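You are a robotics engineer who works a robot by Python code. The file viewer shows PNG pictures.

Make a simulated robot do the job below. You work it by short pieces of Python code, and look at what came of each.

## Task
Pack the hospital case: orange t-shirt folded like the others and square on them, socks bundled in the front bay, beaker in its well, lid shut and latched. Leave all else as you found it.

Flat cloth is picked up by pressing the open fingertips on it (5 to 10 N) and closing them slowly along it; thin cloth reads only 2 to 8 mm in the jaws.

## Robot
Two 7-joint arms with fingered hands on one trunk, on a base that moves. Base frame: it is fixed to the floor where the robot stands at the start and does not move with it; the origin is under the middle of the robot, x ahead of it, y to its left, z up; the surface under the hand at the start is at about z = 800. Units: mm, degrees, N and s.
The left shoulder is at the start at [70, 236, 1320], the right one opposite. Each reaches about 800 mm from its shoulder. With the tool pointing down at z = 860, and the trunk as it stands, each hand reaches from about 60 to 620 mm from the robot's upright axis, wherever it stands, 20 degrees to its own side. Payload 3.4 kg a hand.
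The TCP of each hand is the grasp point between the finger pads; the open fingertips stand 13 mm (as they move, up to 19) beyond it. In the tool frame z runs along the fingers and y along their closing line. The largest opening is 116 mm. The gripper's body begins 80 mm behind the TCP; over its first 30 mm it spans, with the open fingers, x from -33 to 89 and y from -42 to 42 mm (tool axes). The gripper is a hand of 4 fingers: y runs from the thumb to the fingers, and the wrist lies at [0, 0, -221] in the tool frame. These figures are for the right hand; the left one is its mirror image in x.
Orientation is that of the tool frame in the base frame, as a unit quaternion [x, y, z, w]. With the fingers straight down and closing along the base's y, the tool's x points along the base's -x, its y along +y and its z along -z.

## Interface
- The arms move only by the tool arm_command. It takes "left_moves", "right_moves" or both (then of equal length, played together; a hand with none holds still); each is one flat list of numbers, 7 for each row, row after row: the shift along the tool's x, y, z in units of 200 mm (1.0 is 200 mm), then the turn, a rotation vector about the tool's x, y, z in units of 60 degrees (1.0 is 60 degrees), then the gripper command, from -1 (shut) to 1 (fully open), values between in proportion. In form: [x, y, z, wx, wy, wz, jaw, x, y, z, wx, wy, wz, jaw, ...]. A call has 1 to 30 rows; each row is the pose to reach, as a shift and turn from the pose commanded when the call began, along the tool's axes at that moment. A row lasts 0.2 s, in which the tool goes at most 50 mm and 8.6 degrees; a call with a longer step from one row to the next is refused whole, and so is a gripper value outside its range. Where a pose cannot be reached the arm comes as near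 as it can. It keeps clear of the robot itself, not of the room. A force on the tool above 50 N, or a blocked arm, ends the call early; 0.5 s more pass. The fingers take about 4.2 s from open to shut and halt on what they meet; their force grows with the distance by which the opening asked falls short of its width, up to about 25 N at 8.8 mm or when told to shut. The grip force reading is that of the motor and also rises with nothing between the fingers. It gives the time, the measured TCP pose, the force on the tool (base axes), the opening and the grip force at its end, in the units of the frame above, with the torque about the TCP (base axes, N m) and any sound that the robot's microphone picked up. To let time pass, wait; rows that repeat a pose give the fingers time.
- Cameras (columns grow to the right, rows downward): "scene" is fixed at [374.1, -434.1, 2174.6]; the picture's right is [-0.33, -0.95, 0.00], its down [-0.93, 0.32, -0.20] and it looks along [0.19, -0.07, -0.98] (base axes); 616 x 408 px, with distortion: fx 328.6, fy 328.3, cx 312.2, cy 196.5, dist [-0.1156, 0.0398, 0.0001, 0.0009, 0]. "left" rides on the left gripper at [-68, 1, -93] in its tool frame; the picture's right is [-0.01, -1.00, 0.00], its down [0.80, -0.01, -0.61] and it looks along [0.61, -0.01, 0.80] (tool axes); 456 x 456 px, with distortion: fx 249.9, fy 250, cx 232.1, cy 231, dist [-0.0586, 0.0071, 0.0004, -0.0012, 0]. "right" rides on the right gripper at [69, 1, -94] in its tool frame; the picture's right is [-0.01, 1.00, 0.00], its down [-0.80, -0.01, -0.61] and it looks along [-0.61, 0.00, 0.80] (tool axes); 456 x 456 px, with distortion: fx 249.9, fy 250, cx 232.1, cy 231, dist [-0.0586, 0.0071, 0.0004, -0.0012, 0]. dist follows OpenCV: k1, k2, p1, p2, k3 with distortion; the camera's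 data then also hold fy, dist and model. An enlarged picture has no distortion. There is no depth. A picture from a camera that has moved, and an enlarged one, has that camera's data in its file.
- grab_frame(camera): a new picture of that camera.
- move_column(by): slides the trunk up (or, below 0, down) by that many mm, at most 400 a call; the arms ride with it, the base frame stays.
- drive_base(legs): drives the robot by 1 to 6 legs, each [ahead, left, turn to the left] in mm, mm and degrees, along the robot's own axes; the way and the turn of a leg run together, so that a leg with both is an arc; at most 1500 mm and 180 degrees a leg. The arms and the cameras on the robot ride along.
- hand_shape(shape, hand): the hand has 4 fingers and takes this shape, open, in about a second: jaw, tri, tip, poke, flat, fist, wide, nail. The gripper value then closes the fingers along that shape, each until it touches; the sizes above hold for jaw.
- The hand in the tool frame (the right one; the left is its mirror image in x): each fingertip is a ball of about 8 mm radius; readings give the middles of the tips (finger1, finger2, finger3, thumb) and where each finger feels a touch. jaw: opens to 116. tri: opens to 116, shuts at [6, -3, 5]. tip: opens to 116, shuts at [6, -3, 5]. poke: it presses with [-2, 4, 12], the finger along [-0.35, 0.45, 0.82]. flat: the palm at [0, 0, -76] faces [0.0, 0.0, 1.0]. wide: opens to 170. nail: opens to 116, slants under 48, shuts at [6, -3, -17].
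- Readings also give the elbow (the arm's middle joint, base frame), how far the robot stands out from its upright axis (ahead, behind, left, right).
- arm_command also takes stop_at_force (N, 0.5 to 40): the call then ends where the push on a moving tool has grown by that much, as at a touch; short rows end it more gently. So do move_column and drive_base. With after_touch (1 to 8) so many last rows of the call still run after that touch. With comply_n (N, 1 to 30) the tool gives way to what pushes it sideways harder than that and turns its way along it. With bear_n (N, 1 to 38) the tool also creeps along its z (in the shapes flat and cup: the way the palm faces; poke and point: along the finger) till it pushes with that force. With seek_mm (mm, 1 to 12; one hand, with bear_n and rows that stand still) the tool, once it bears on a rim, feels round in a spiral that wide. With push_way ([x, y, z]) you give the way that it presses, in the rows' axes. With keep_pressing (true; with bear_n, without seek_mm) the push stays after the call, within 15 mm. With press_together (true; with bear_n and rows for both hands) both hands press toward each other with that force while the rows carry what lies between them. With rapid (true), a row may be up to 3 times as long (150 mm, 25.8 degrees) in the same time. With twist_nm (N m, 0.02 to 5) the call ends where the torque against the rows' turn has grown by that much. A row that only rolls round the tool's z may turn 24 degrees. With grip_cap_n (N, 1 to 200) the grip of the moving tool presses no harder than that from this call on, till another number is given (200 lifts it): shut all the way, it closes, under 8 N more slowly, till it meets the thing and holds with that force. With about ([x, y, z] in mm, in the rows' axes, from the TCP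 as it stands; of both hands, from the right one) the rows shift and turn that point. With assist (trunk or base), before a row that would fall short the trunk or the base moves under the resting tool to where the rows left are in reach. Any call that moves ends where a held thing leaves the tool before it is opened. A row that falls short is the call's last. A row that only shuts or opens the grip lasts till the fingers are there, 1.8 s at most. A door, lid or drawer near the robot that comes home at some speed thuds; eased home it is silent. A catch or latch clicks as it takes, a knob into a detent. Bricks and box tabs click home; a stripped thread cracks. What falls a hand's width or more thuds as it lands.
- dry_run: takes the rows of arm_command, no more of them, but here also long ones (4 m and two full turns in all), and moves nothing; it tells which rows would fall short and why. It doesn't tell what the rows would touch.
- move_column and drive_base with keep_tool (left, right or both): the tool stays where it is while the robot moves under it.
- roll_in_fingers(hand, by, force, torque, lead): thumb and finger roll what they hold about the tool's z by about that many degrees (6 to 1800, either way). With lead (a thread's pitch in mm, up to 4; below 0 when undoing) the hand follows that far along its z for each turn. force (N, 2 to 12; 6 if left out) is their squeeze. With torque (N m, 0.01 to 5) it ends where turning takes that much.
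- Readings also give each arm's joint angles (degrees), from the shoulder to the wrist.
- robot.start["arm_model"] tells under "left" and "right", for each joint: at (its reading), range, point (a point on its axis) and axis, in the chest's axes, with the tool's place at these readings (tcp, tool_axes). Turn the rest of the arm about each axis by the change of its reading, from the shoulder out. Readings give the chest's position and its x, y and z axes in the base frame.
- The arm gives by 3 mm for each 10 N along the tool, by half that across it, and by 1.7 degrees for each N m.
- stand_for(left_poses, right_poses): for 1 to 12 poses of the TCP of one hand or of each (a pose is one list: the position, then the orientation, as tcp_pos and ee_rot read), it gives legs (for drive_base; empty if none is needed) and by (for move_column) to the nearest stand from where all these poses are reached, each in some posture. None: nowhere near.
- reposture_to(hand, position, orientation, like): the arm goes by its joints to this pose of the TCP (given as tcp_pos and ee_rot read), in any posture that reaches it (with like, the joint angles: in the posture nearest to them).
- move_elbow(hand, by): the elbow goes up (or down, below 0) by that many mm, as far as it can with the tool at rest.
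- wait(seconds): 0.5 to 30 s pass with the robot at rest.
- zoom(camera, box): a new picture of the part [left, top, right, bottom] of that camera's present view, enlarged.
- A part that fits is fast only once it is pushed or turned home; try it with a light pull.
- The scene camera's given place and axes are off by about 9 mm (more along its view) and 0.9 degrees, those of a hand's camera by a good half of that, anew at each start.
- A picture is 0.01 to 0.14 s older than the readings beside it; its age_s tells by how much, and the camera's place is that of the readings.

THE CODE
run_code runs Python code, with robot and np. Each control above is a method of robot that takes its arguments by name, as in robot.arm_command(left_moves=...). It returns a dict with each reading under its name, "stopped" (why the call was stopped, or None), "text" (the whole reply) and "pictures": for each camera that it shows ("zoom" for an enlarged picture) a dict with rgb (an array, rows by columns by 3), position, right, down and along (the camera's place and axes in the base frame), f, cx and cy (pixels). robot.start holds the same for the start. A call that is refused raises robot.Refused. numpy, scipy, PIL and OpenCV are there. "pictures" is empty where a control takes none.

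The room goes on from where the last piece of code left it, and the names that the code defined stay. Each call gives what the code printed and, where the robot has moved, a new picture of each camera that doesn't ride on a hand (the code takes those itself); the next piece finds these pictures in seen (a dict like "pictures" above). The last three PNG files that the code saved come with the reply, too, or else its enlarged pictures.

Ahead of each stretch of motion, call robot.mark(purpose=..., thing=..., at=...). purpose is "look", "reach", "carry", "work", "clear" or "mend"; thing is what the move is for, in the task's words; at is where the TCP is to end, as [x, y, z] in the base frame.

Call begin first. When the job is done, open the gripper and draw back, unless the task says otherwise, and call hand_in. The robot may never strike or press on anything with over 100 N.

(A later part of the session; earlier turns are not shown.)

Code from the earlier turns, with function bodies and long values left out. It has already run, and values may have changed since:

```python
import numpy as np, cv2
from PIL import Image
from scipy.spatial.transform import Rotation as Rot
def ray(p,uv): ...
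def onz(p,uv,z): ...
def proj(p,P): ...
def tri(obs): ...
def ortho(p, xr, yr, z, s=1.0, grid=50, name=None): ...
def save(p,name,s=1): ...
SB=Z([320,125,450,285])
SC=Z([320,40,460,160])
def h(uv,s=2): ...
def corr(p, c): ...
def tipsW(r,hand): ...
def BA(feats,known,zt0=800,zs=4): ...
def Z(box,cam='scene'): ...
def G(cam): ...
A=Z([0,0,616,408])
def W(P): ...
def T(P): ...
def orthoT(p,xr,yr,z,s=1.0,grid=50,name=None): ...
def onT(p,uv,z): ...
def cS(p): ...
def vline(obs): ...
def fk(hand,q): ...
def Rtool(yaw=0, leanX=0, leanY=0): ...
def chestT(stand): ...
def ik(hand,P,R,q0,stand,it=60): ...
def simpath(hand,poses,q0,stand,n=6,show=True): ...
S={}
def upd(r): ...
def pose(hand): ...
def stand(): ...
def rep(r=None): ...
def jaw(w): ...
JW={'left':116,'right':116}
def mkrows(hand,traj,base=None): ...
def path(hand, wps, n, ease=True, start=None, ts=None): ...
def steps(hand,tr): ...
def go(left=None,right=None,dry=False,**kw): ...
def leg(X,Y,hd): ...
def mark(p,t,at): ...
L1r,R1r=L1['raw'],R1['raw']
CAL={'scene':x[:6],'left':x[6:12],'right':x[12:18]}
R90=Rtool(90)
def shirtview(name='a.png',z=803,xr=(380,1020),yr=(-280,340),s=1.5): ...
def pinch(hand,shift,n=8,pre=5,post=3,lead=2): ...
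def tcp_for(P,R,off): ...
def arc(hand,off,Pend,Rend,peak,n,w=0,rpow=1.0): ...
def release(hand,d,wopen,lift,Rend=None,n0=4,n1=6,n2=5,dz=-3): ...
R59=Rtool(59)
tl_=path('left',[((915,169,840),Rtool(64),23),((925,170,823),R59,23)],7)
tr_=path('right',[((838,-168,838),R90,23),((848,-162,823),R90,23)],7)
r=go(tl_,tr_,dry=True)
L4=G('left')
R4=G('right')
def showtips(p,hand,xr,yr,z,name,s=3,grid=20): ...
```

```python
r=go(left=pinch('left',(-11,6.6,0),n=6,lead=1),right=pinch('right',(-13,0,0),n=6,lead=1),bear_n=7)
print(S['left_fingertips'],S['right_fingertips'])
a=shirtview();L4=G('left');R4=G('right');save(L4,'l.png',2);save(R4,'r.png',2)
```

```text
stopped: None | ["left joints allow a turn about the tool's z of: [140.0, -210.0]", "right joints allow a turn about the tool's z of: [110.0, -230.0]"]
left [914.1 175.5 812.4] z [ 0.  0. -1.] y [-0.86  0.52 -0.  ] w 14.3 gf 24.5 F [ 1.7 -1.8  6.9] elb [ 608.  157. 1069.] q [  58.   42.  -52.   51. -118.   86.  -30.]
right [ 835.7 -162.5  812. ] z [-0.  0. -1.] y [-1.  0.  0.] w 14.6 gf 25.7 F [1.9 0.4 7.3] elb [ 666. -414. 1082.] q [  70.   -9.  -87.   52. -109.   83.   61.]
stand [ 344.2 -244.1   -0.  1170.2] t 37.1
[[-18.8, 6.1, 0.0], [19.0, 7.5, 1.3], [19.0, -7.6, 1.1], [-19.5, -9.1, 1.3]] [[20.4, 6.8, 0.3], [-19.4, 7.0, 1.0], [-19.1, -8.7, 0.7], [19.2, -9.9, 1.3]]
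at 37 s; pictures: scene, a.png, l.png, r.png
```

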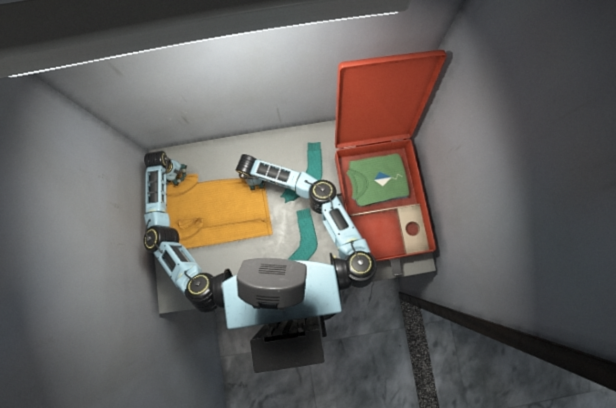

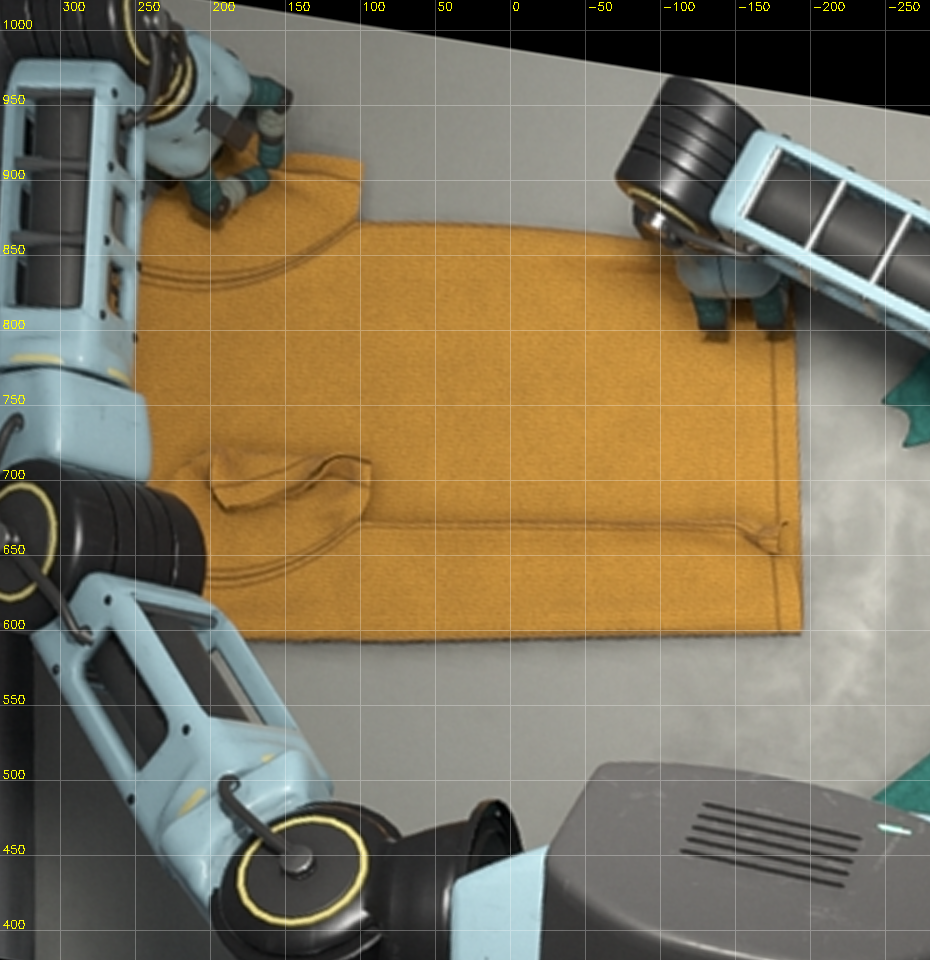

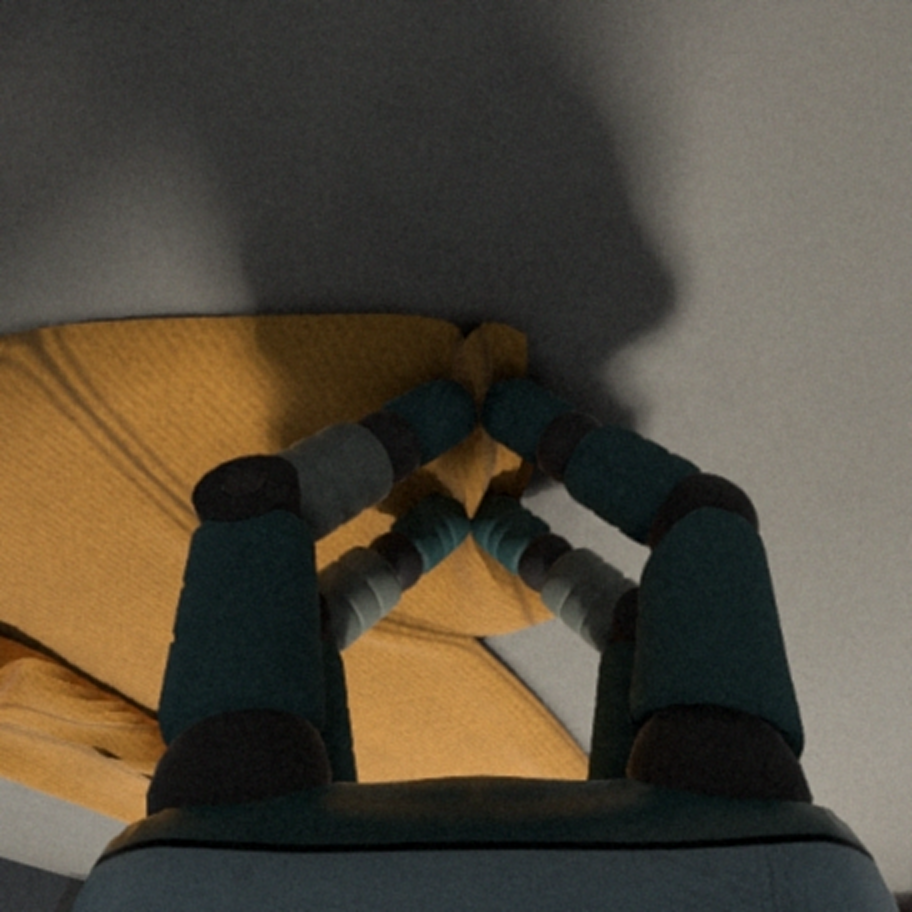

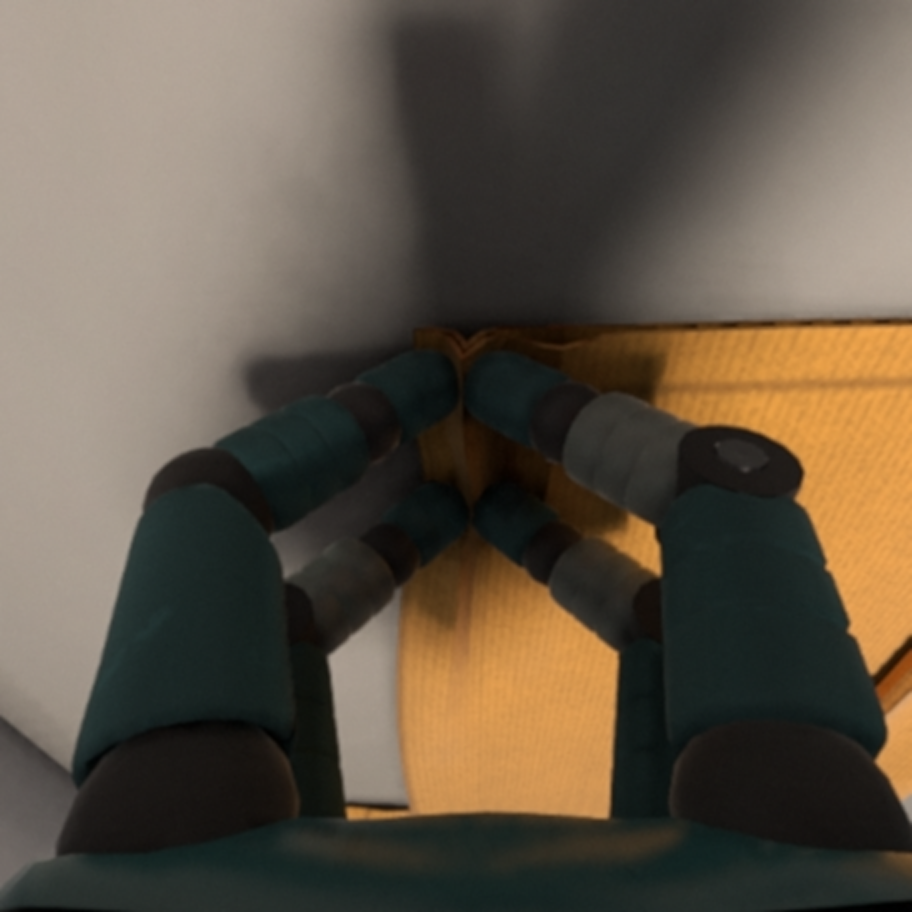

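```python
tl_=arc('left',(0,0,5),(672,176,834),Rtool(119,-20),80,20)
tr_=arc('right',(0,0,5),(756,-162,823),Rtool(90,-20),26,20)
r=go(tl_,tr_,dry=True)
if 'every row' in r['text']:
    mark('work','orange t-shirt',tl_[-1][0])
    go(tl_,tr_)
    a=shirtview();L4=G('left');R4=G('right');save(L4,'l.png',2);save(R4,'r.png',2)
```

```text
[('left', (np.float64(23.5), np.float64(4.4))), ('right', (np.float64(8.0), np.float64(1.4)))]
every row is in reach
stopped: None | ["left joints allow a turn about the tool's z of: [300.0, -110.0]", "right joints allow a turn about the tool's z of: [100.0, -280.0]"]
left [670.  177.3 836.8] z [ 0.34 -0.01 -0.94] y [-0.82 -0.49 -0.29] w 14.0 gf 24.8 F [0.4 0.3 0.1] elb [ 385.  248. 1257.] q [  26.  115.  -67.  132. -115.   30.   68.]
right [ 753.3 -162.   825.4] z [ 0.34 -0.   -0.94] y [-0.94 -0.   -0.34] w 14.0 gf 24.7 F [-0.2  0.5 -0.5] elb [ 673. -464. 1077.] q [  71.    2.  -97.   94. -130.   86.   96.]
stand [ 344.  -242.8   -0.  1170.1] t 42.3
at 43 s; pictures: scene, a.png, l.png, r.png
```

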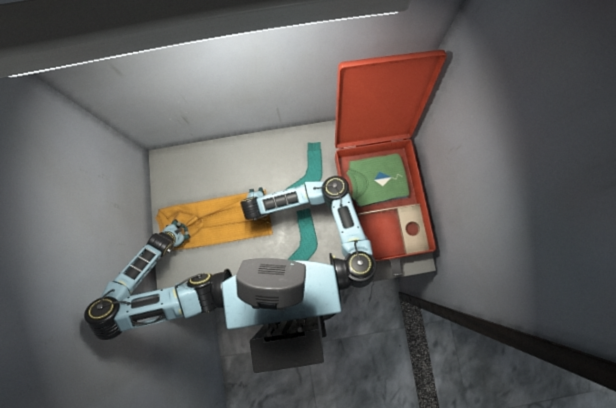

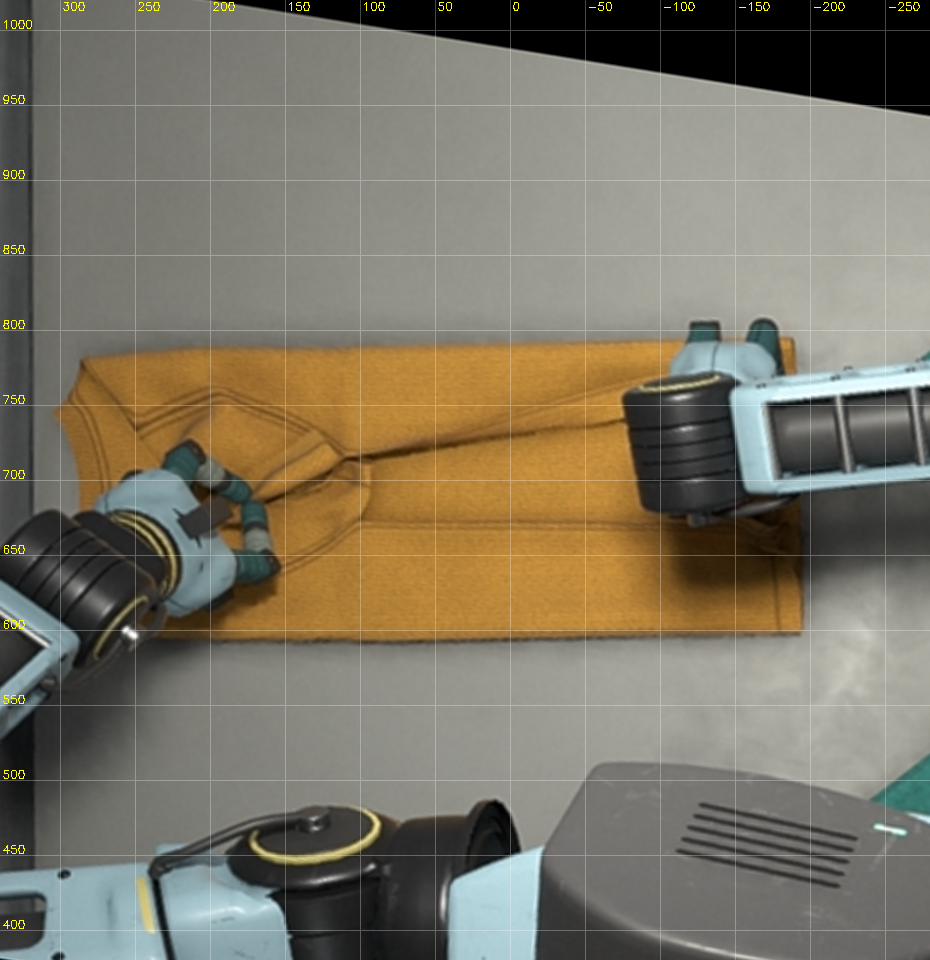

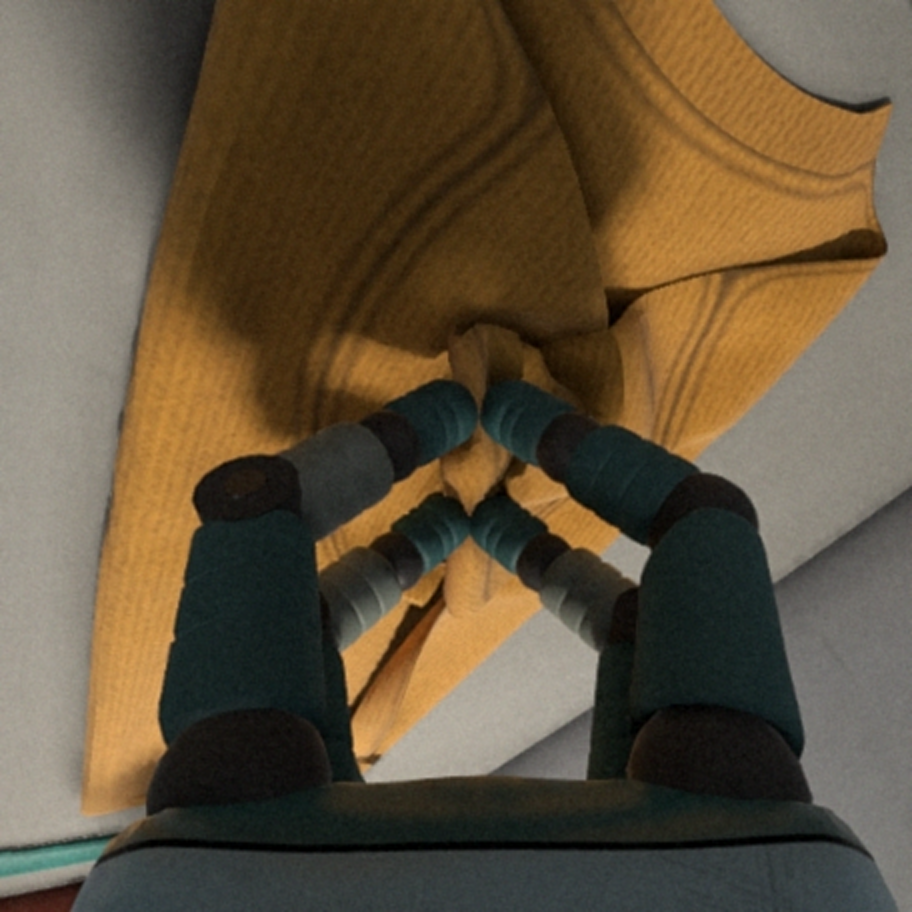

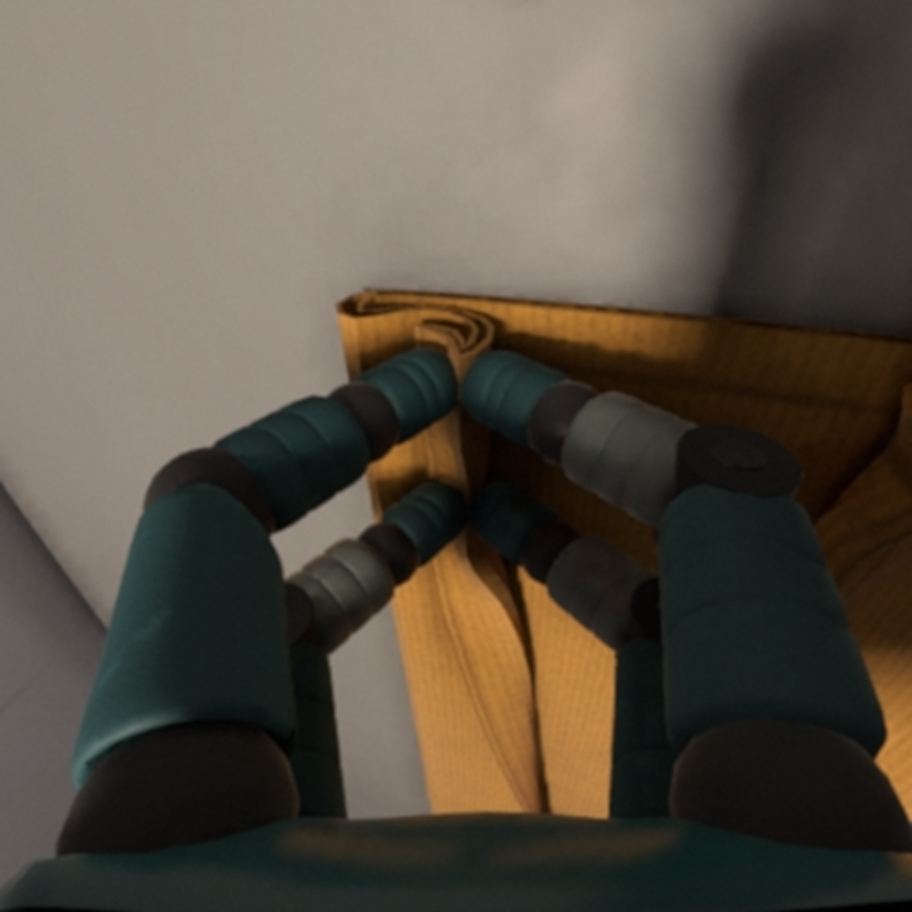

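```python
def release2(hand,Rup,d,wopen,zs,lift,n0=4,n1=7,n2=5):
    P,R=pose(hand);d=np.array(d,float);rv=(Rup*R.inv()).as_rotvec();tr=[]
    A=P+R.apply([0,0,5])
    for i in range(1,n0+1):
        Ri=Rot.from_rotvec(rv*i/n0)*R;Q=A.copy();Q[2]=A[2]+(zs-A[2])*i/n0
        tr.append((tcp_for(Q,Ri,(0,0,5)),Ri,wopen*min(1,(i+1)/3)))
    Pa=tr[-1][0]
    for i in range(1,n1+1): tr.append((Pa+d*i/n1,Rup,wopen))
    Pb=tr[-1][0]
    for i in range(1,n2+1): tr.append((Pb+np.array(lift,float)*i/n2,Rup,wopen))
    return tr
tl_=release2('left',Rtool(119,-4),(-48,-26,0),22,829,(0,-40,55))
tr_=release2('right',Rtool(90,-2),(-52,0,0),22,818.5,(-5,0,60))
r=go(tl_,tr_,dry=True)
if 'every row' in r['text']:
    mark('clear','orange t-shirt',tl_[-1][0])
    go(tl_,tr_)
    a=shirtview();L4=G('left');R4=G('right');save(L4,'l.png',2);save(R4,'r.png',2)
```

```text
[('left', (np.float64(13.6), np.float64(3.9))), ('right', (np.float64(12.0), np.float64(4.5)))]
every row is in reach
stopped: None | ["left joints allow a turn about the tool's z of: [240.0, -100.0]", "right joints allow a turn about the tool's z of: [90.0, -260.0]"]
left [624.3 112.  888.2] z [ 0.07  0.01 -1.  ] y [-0.87 -0.48 -0.07] w 22.1 gf 0.1 F [ 0.4  0.1 -0.1] elb [ 384.  244. 1269.] q [ 28. 116. -52. 144. -96.  56.  68.]
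right [ 697.8 -162.3  882.8] z [ 0.04  0.   -1.  ] y [-1.    0.   -0.04] w 21.0 gf 0.0 F [ 0.2 -0.1 -0.7] elb [ 677. -469. 1089.] q [  72.    3.  -87.   98. -110.   95.   93.]
stand [ 344.1 -242.9   -0.  1170.1] t 47.2
at 47 s; pictures: scene, a.png, l.png, r.png
```

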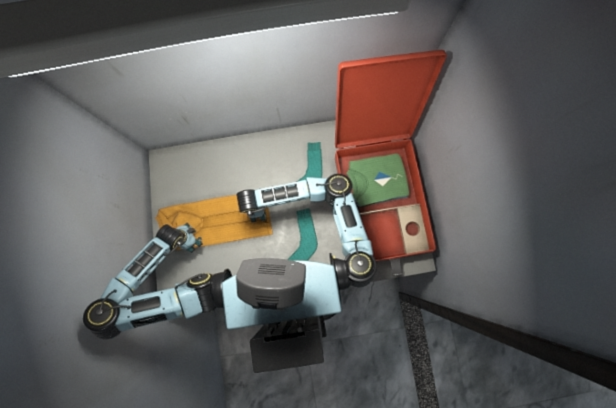

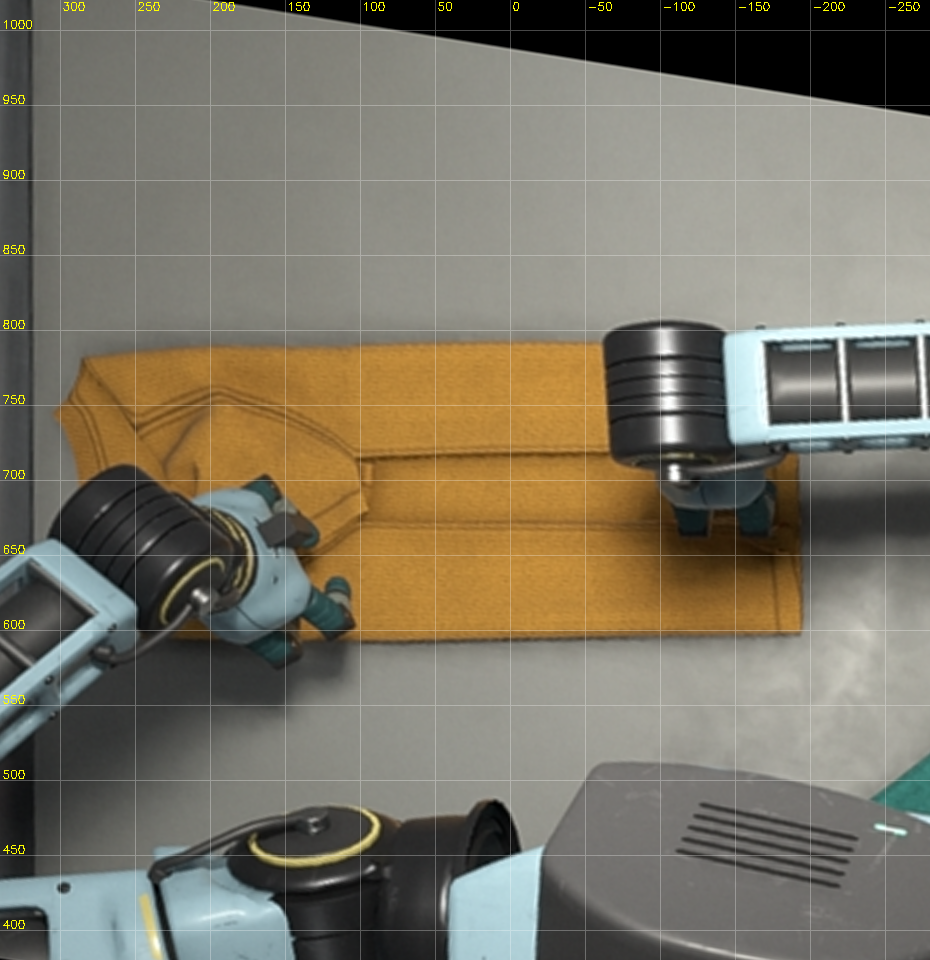

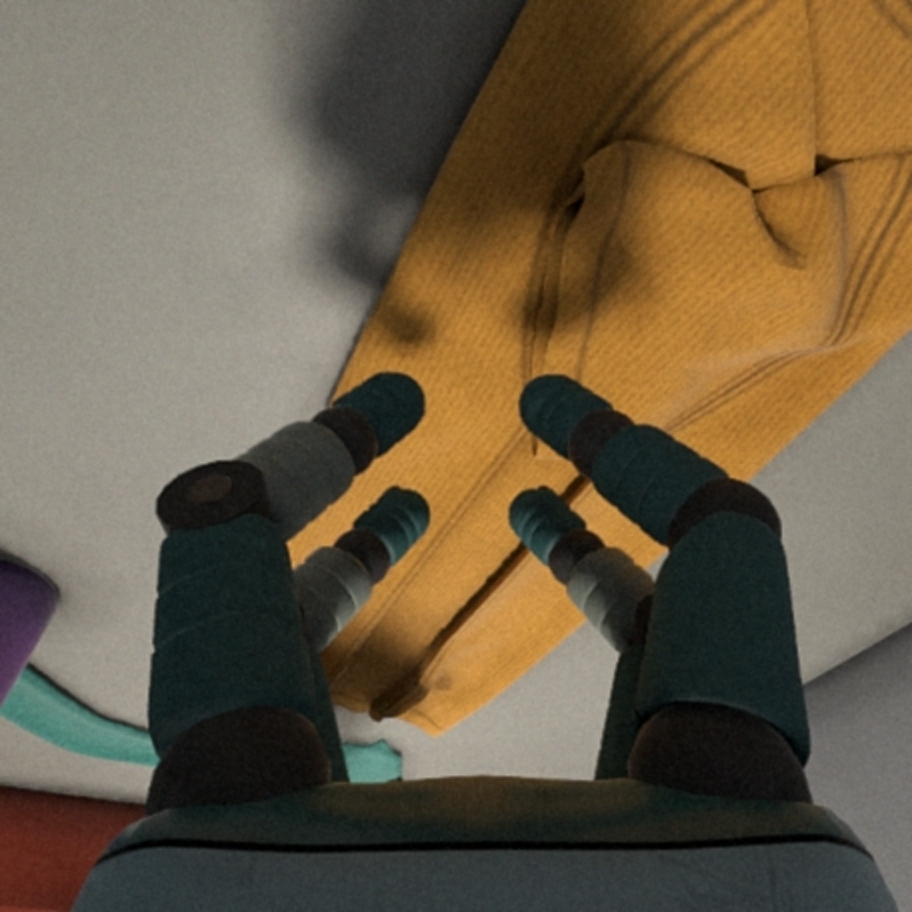

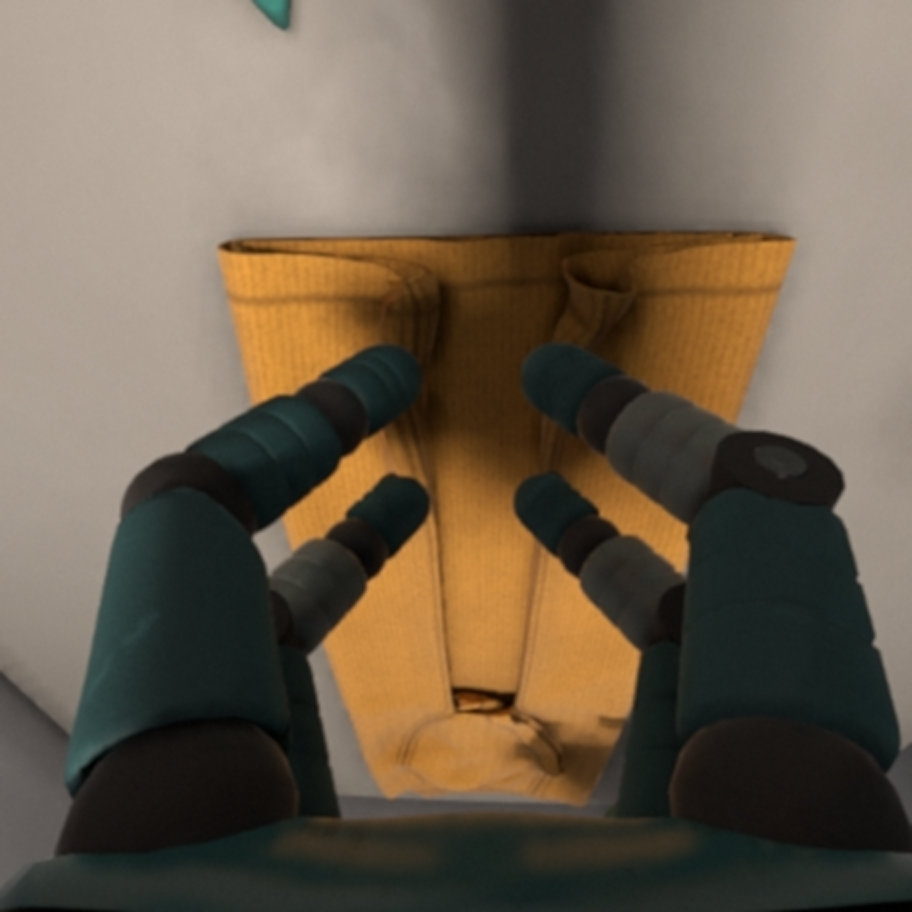

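```python
def onplaneT(p,uv,axis,val):
    o,d=ray(p,uv);o=T(o);d=T(d);return o+d*(val-o[axis])/d[axis]
SBc,SCc=cS(SB),cS(SC)
for zz in (890,895):
  print(zz,[onT(SBc,h(uv),zz)[:2] for uv in [(360,134),(745,75),(873,641),(462,709)]])
for Y in (-822,-826,-830):
    P=onplaneT(SCc,h((992,108)),1,Y);print('lid TR rim',P,np.hypot(P[0]-893,P[2]-895),np.degrees(np.arctan2(P[0]-893,P[2]-895)),'outer',onplaneT(SCc,h((978,76)),1,Y))
for Y in (-504,-507,-510):
    P=onplaneT(SCc,h((276,222)),1,Y);print('lid TL rim',P,np.hypot(P[0]-893,P[2]-895))
R1c=corr(R1r,CAL['right'])
for uv in [(568,620),(580,700),(595,812)]: print('lid left edge',onplaneT(R1c,h(uv),1,-507))
Ac=cS(A['raw'])
for X in (800,900,1000,1060): print('lamp',X,onplaneT(Ac,h((25,157)),0,X),onplaneT(Ac,h((790,45)),0,X))
print('right wall floor',[onT(Ac,h(uv),0) for uv in [(788,575),(782,555)]])
print('back right corner',[onplaneT(Ac,h(uv),0,1080) for uv in [(875,105),(925,15)]],'back left',[onplaneT(Ac,h(uv),0,1080) for uv in [(310,305),(85,165)]])
a=Z([380,240,480,330]);save(a,'a.png',2)
b=Z([225,165,285,225]);save(b,'b.png',2)
```

```text
890 [array([ 891.16, -505.53]), array([ 891.17, -826.81]), array([ 426.12, -823.43]), array([ 424.78, -503.92])]
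895 [array([ 889.42, -504.93]), array([ 889.43, -824.96]), array([ 426.2 , -821.59]), array([ 424.87, -503.33])]
lid TR rim [ 972.88 -822.   1348.21] 460.1937803311959 9.996216474829577 outer [ 991.76 -822.   1344.34]
lid TR rim [ 977.37 -826.   1341.22] 454.12111965987646 10.706941033063142 outer [ 996.41 -826.   1337.31]
lid TR rim [ 981.86 -830.   1334.22] 448.1202226334699 11.43681543463333 outer [1001.06 -830.   1330.29]
lid TL rim [ 963.15 -504.   1357.36] 467.64993165759216
lid TL rim [ 973.41 -507.   1341.26] 453.4487212795466
lid TL rim [ 983.66 -510.   1325.17] 439.6172473065802
lid left edge [ 888.33 -507.    907.01]
lid left edge [ 898.   -507.    965.05]
lid left edge [ 912.52 -507.   1029.03]
lamp 800 [ 800.     77.03 1747.36] [ 800.   -537.37 1749.1 ]
lamp 900 [ 900.    198.65 1628.24] [ 900.   -589.58 1630.47]
lamp 1000 [1000.    320.27 1509.12] [1000.   -641.8  1511.84]
lamp 1060 [1060.    393.24 1437.64] [1060.   -673.12 1440.66]
right wall floor [array([ 188.72, -852.61,    0.  ]), array([ 257.46, -846.06,    0.  ])]
back right corner [array([1080.  , -877.15, 1247.91]), array([1080.  , -873.86, 1437.17])] back left [array([1080.  ,  342.33,  789.95]), array([1080.  ,  362.71, 1380.58])]
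at 47 s; pictures: a.png, b.png
```

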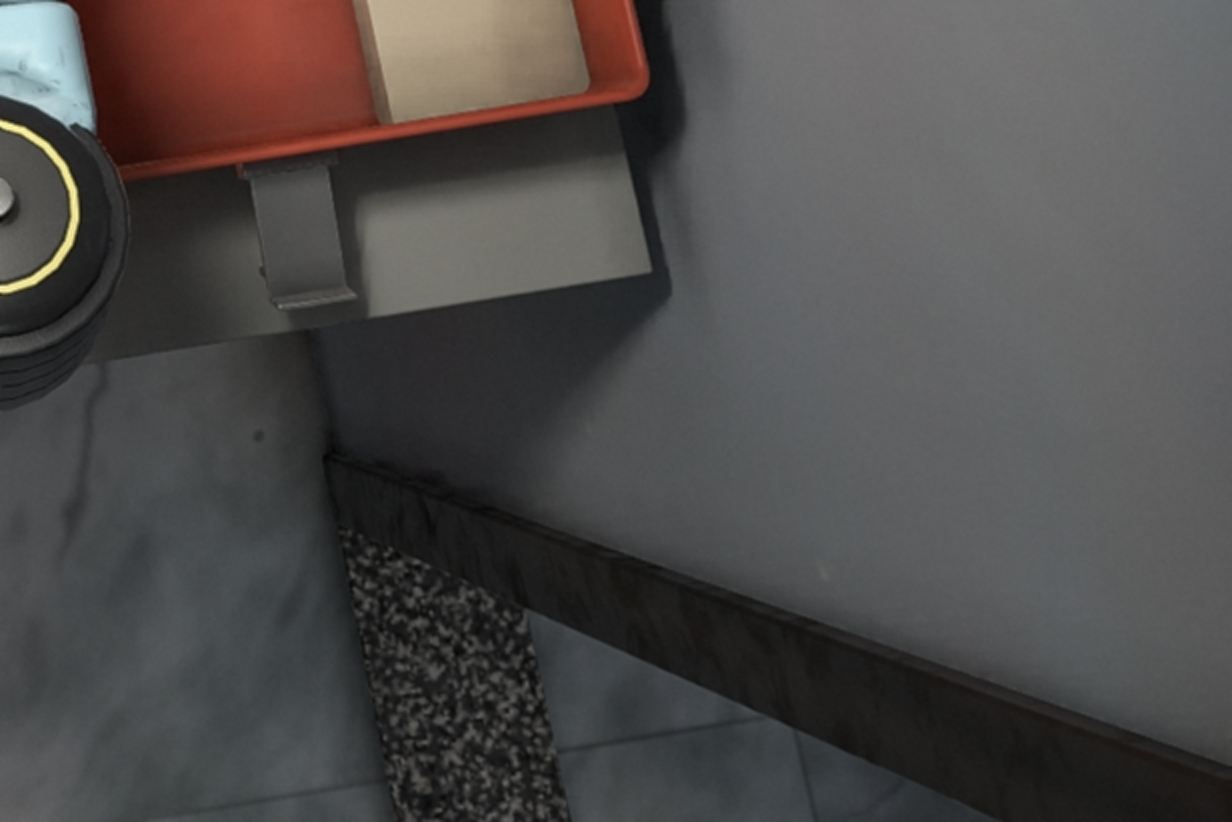

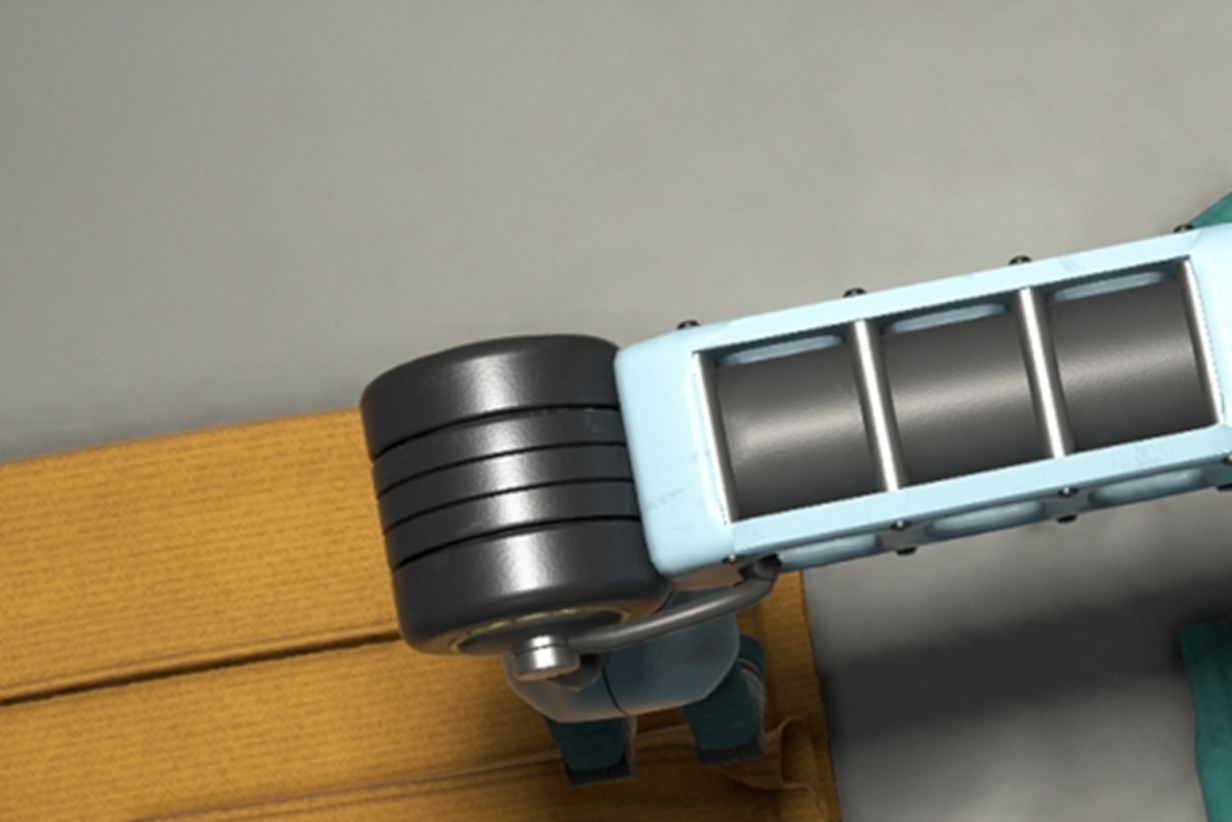

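```python
def worst(hand,P,R,stand):
    c,Rc=chestT(stand);sh=c+Rc.apply([66.5,238 if hand=='left' else -234,0]);w=np.array(P)-R.apply([0,0,221.4])
    d=np.linalg.norm(w-sh);n=(w-sh)/d;a=(275**2-305**2+d*d)/(2*d);r=np.sqrt(max(275**2-a*a,0));ce=sh+n*a
    e=r*np.sqrt(1-n[1]**2)
    return 'd %.0f elbY %.0f..%.0f wristlocal %s'%(d,ce[1]-e,ce[1]+e,Rc.inv().apply(w-c).round())
sd=(280,-240,35,1170)
LP=[((625,-168,815),Rtool(180)),((625,-290,950),Rtool(180,0,15)),((625,-80,1010),Rtool(180)),((625,130,835),Rtool(180,0,-15)),((625,-70,820),Rtool(180)),((625,0,1080),Rtool(180))]
RP=[((P[0]+139,P[1],P[2]),R) for P,R in LP]
for hd,PP in(('left',LP),('right',RP)):
    simpath(hd,PP,S[hd+'_joint angles'],sd)
    for P,R in PP: print('   ',worst(hd,P,R,sd))
sd=(280,-370,-45,1260)
LP=[((824,-480,1170),Rtool(0)),((824,-560,1080),Rtool(0,-5,5)),((824,-772,850),Rtool(0,-10,28))]
RP=[((P[0]-136,P[1],P[2]),R) for P,R in LP]
for hd,PP,q0 in(('left',LP,[60,20,-70,70,-110,90,0]),('right',RP,[60,20,-80,80,-110,90,90])):
    simpath(hd,PP,q0,sd)
    for P,R in PP: print('   ',worst(hd,P,R,sd))
```

```text
left [ 625. -168.  815.] err 0 q [  48.  -10.  -78.   82. -134.  101.  139.] elbow [410.  45. 999.]
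left [ 625. -290.  950.] err 0 q [ 87. -21. -89.  80. -87.  78. 155.] elbow [ 474.   32. 1159.]
left [ 625.  -80. 1010.] err 0 q [ 97.   6. -86.  95. -82.  94. 144.] elbow [ 425.  149. 1207.]
left [625. 130. 835.] err 0 q [  86.   23. -107.   90. -106.   81.  127.] elbow [ 370.  209. 1145.]
left [625. -70. 820.] err 0 q [  79.    6. -101.   91. -102.   78.  142.] elbow [ 422.  147. 1111.]
left [ 625.    0. 1080.] err 0 q [102.  16. -80.  92. -78. 102. 133.] elbow [ 392.  183. 1230.]
    d 472 elbY -239..77 wristlocal [ 321. -137. -134.]
    d 480 elbY -255..32 wristlocal [ 284. -190.   -6.]
    d 434 elbY -229..149 wristlocal [371. -65.  61.]
    d 448 elbY -152..211 wristlocal [ 459.   60. -121.]
    d 447 elbY -218..147 wristlocal [ 377.  -57. -129.]
    d 443 elbY -190..183 wristlocal [417.   1. 131.]
right [ 764. -168.  815.] err 0 q [  72.   54.  -93.  106. -105.   77.   -1.] elbow [ 733. -461. 1114.]
right [ 764. -290.  950.] err 0 q [ 86.  71. -87. 121. -93. 105.  -5.] elbow [ 710. -533. 1165.]
right [ 764.  -80. 1010.] err 0 q [ 91.  38. -81.  95. -88.  99.   2.] elbow [ 747. -380. 1181.]
right [764. 130. 835.] err 0 q [ 75.  -2. -86.  39. -99.  67. -15.] elbow [ 666. -211. 1102.]
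right [764. -70. 820.] err 0 q [  75.   34.  -92.   88. -102.   79.    0.] elbow [ 738. -367. 1106.]
right [ 764.    0. 1080.] err 0 q [ 99.  18. -80.  70. -86. 105.  -2.] elbow [ 723. -291. 1219.]
    d 392 elbY -468..-119 wristlocal [ 435. -217. -134.]
    d 333 elbY -533..-119 wristlocal [ 398. -270.   -6.]
    d 433 elbY -384..-118 wristlocal [ 485. -145.   61.]
    d 563 elbY -212..-134 wristlocal [ 573.  -19. -121.]
    d 454 elbY -372..-119 wristlocal [ 491. -136. -129.]
    d 507 elbY -299..-121 wristlocal [531. -79. 131.]
left [ 824. -480. 1170.] err 0 q [ 94.  61. -72.  99. -84. 111.  -6.] elbow [ 766. -202. 1280.]
left [ 824. -560. 1080.] err 0 q [ 86.  53. -78.  97. -96.  94.  -2.] elbow [ 771. -242. 1252.]
left [ 824. -772.  850.] err 0 q [  64.   15.  -83.   47. -114.   43.   -9.] elbow [ 700. -394. 1143.]
    d 420 elbY -522..-187 wristlocal [459. 309. 131.]
    d 424 elbY -527..-238 wristlocal [489. 252.  40.]
    d 553 elbY -506..-391 wristlocal [ 567.  149. -218.]
right [ 688. -480. 1170.] err 24 q [110. -22. -85.  57. -74.  94. 128.] elbow [ 414. -656. 1345.]
right [ 688. -560. 1080.] err 0 q [103. -14. -97.  68. -81.  84. 127.] elbow [ 407. -697. 1318.]
right [ 688. -772.  850.] err 0 q [  82.  -11. -128.   53. -108.   60.  126.] elbow [ 398. -717. 1205.]
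    d 552 elbY -623..-449 wristlocal [363. 213. 131.]
    d 510 elbY -702..-428 wristlocal [393. 156.  40.]
    d 541 elbY -727..-522 wristlocal [ 471.   53. -218.]
at 47 s; pictures: none, as the robot has not moved
```

```python
mark('reach','orange t-shirt hem',(625,-165,818))
r=upd(robot.drive_base(legs=[leg(285,-220,35)],keep_tool='both'));rep(r)
tl_=path('left',[((625,-130,872),Rtool(172,-3),30),((625,-166,826),Rtool(180,-2),30)],13)
tr_=path('right',[((758,-164,868),Rtool(165,2),30),((764,-164,826),Rtool(180,2),30)],13)
r=go(tl_,tr_,dry=True)
a=shirtview()
```

```text
stopped: None | []
left [625.7 108.  888.9] z [ 0.07  0.01 -1.  ] y [-0.87 -0.48 -0.07] w 22.1 gf 0.1 F [-0.2 -0.5  0.1] elb [ 333.  211. 1029.] q [  54.   25.  -57.  101. -123.  105.   54.]
right [ 697.7 -166.5  883.1] z [ 0.04  0.   -1.  ] y [-1.    0.   -0.04] w 21.0 gf 0.1 F [-0.1  0.4 -0.3] elb [ 729. -471. 1109.] q [  66.   58.  -78.  128. -107.   91.  104.]
stand [ 285.  -223.1   34.6 1170. ] t 52.6
[('left', (np.float64(32.5), np.float64(7.5))), ('right', (np.float64(14.6), np.float64(10.7)))]
every row is in reach
at 53 s; pictures: scene, a.png
```

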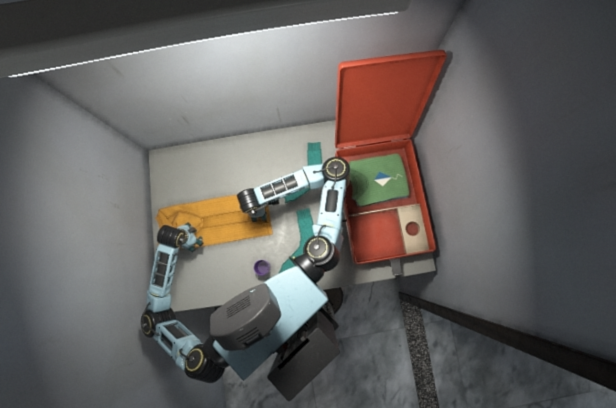

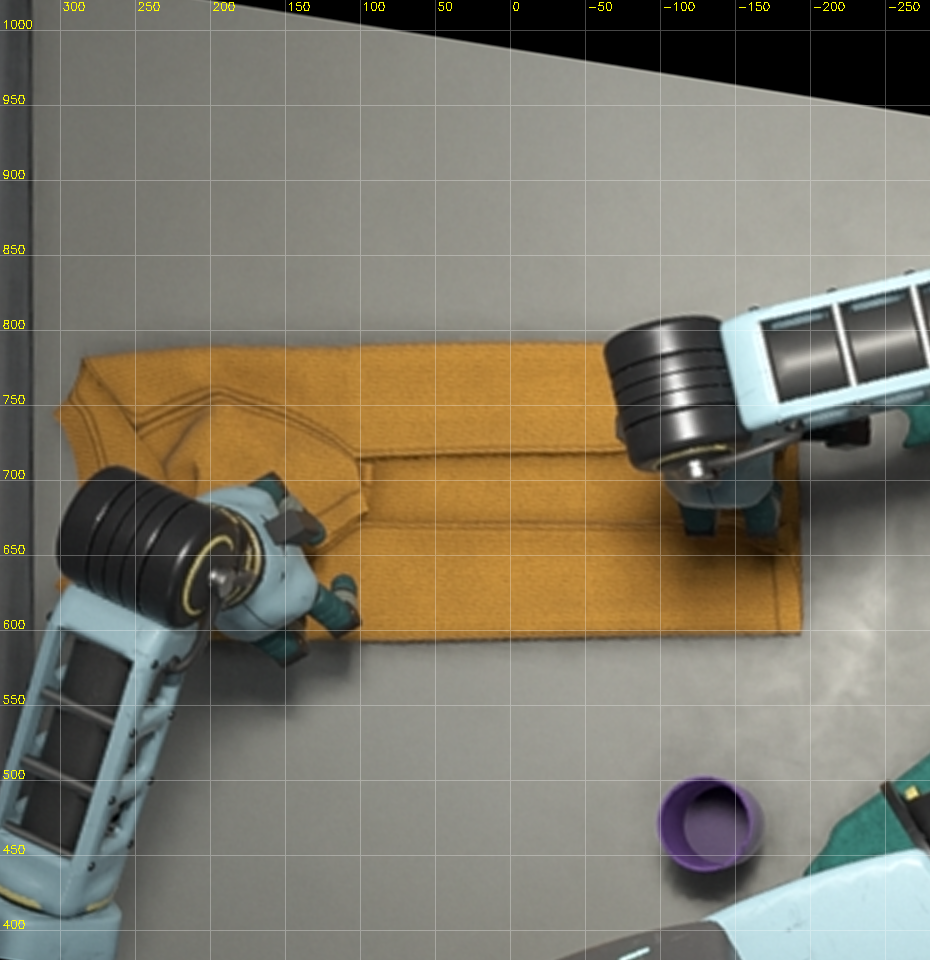

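```python
tl_=path('left',[((625,-130,872),Rtool(172,-3),30),((625,-166,826),Rtool(180,-2),30)],17)
tr_=path('right',[((758,-164,868),Rtool(165,2),30),((764,-164,826),Rtool(180,2),30)],17)
r=go(tl_,tr_,dry=True)
if 'every row' in r['text']:
    go(tl_,tr_)
    L4=G('left');R4=G('right')
    showtips(L4,'left',(560,740),(-260,-60),806,'l.png');showtips(R4,'right',(660,840),(-260,-60),806,'r.png')
    a=Z([215,160,315,280]);save(a,'a.png',1)
```

```text
[('left', (np.float64(25.1), np.float64(5.8))), ('right', (np.float64(11.9), np.float64(8.2)))]
every row is in reach
stopped: None | ["left joints allow a turn about the tool's z of: [320.0, -30.0]", "right joints allow a turn about the tool's z of: [180.0, -170.0]"]
left [ 623.7 -165.3  825.2] z [ 0.04  0.01 -1.  ] y [-0.   -1.   -0.01] w 28.6 gf 0.0 F [ 0.1  0.  -0.1] elb [ 430.   75. 1020.] q [  55.   -9.  -84.   87. -128.   97.  147.]
right [ 763.3 -163.7  826.1] z [-0.03 -0.   -1.  ] y [-0. -1.  0.] w 27.7 gf 0.1 F [ 0.1 -0.3  0.4] elb [ 730. -461. 1102.] q [  66.   56.  -84.  109. -106.   82.   -2.]
stand [ 285.3 -224.2   34.5 1170.6] t 57.5
at 58 s; pictures: scene, l.png, r.png, a.png
```

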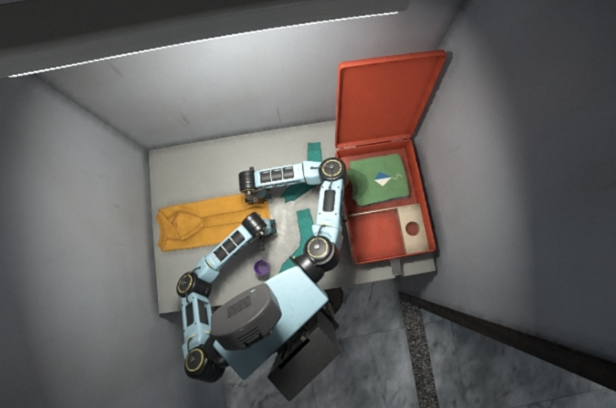

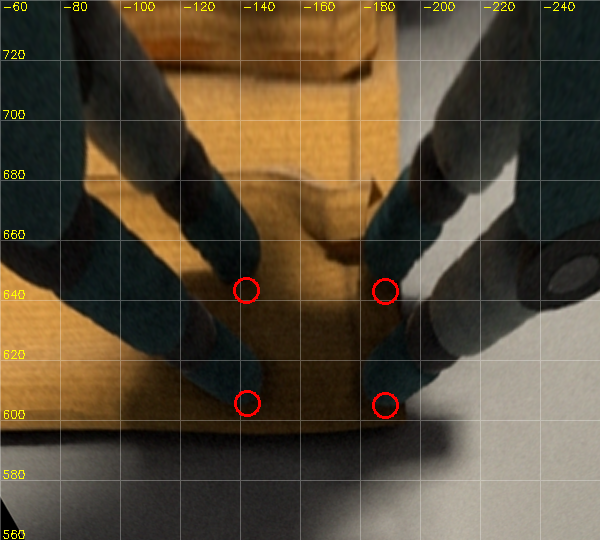

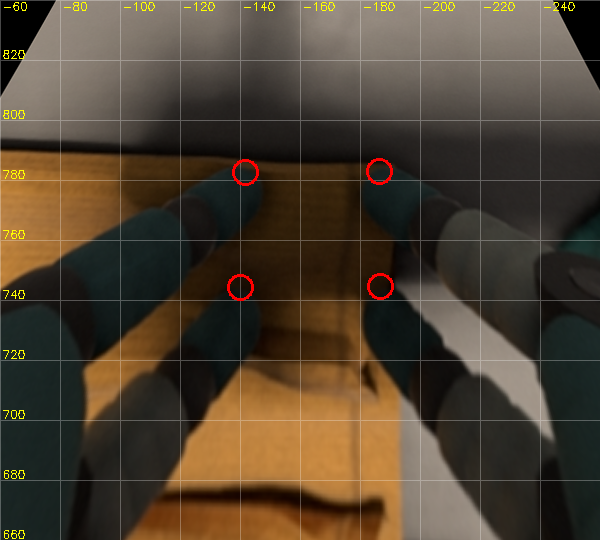

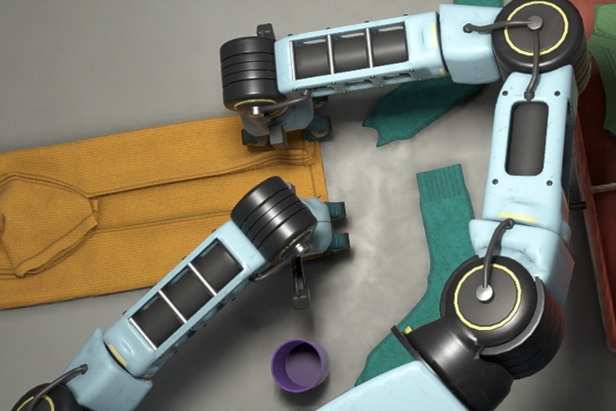

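```python
def pinch(hand,shift,n=8,pre=5,post=3,lead=2,d0=(0,0,0)):
    P,R=pose(hand);P=P+np.array(d0,float);w0=JW[hand];tr=[(P,R,w0)]*pre
    for i in range(1,n+lead+1): tr.append((P+np.array(shift,float)*min(i,n)/n,R,w0*(1-max(0,i-lead)/n)))
    tr+= [tr[-1]]*post
    return tr
r=go(left=pinch('left',(0,8,0),n=7,lead=0,pre=6),right=pinch('right',(0,8,0),n=7,lead=0,pre=6,d0=(-4,0,0)),bear_n=8)
print(S['left_fingertips'],S['right_fingertips'])
a=shirtview();L4=G('left');R4=G('right');save(L4,'l.png',2);save(R4,'r.png',2)
```

```text
stopped: None | ["left joints allow a turn about the tool's z of: [320.0, -30.0]", "right joints allow a turn about the tool's z of: [180.0, -170.0]"]
left [ 624.4 -159.   814.6] z [ 0.04  0.   -1.  ] y [-0. -1. -0.] w 14.8 gf 24.3 F [ 0.1 -2.8  8.1] elb [ 426.   81. 1017.] q [  54.   -8.  -85.   87. -128.   96.  146.]
right [ 758.7 -156.   813.7] z [-0.03 -0.   -1.  ] y [-0. -1.  0.] w 12.6 gf 24.9 F [ 0.2 -2.3  7.9] elb [ 731. -452. 1095.] q [  65.   54.  -84.  107. -107.   81.   -1.]
stand [ 283.5 -225.3   34.5 1170.6] t 61.1
[[-19.1, 5.7, -0.2], [18.7, 8.0, 1.2], [18.5, -6.2, 1.0], [-18.6, -9.8, 2.2]] [[19.2, 1.7, -0.4], [-19.2, 6.7, 1.1], [-18.4, -8.1, 1.8], [18.5, -7.4, 1.5]]
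at 61 s; pictures: scene, a.png, l.png, r.png
```

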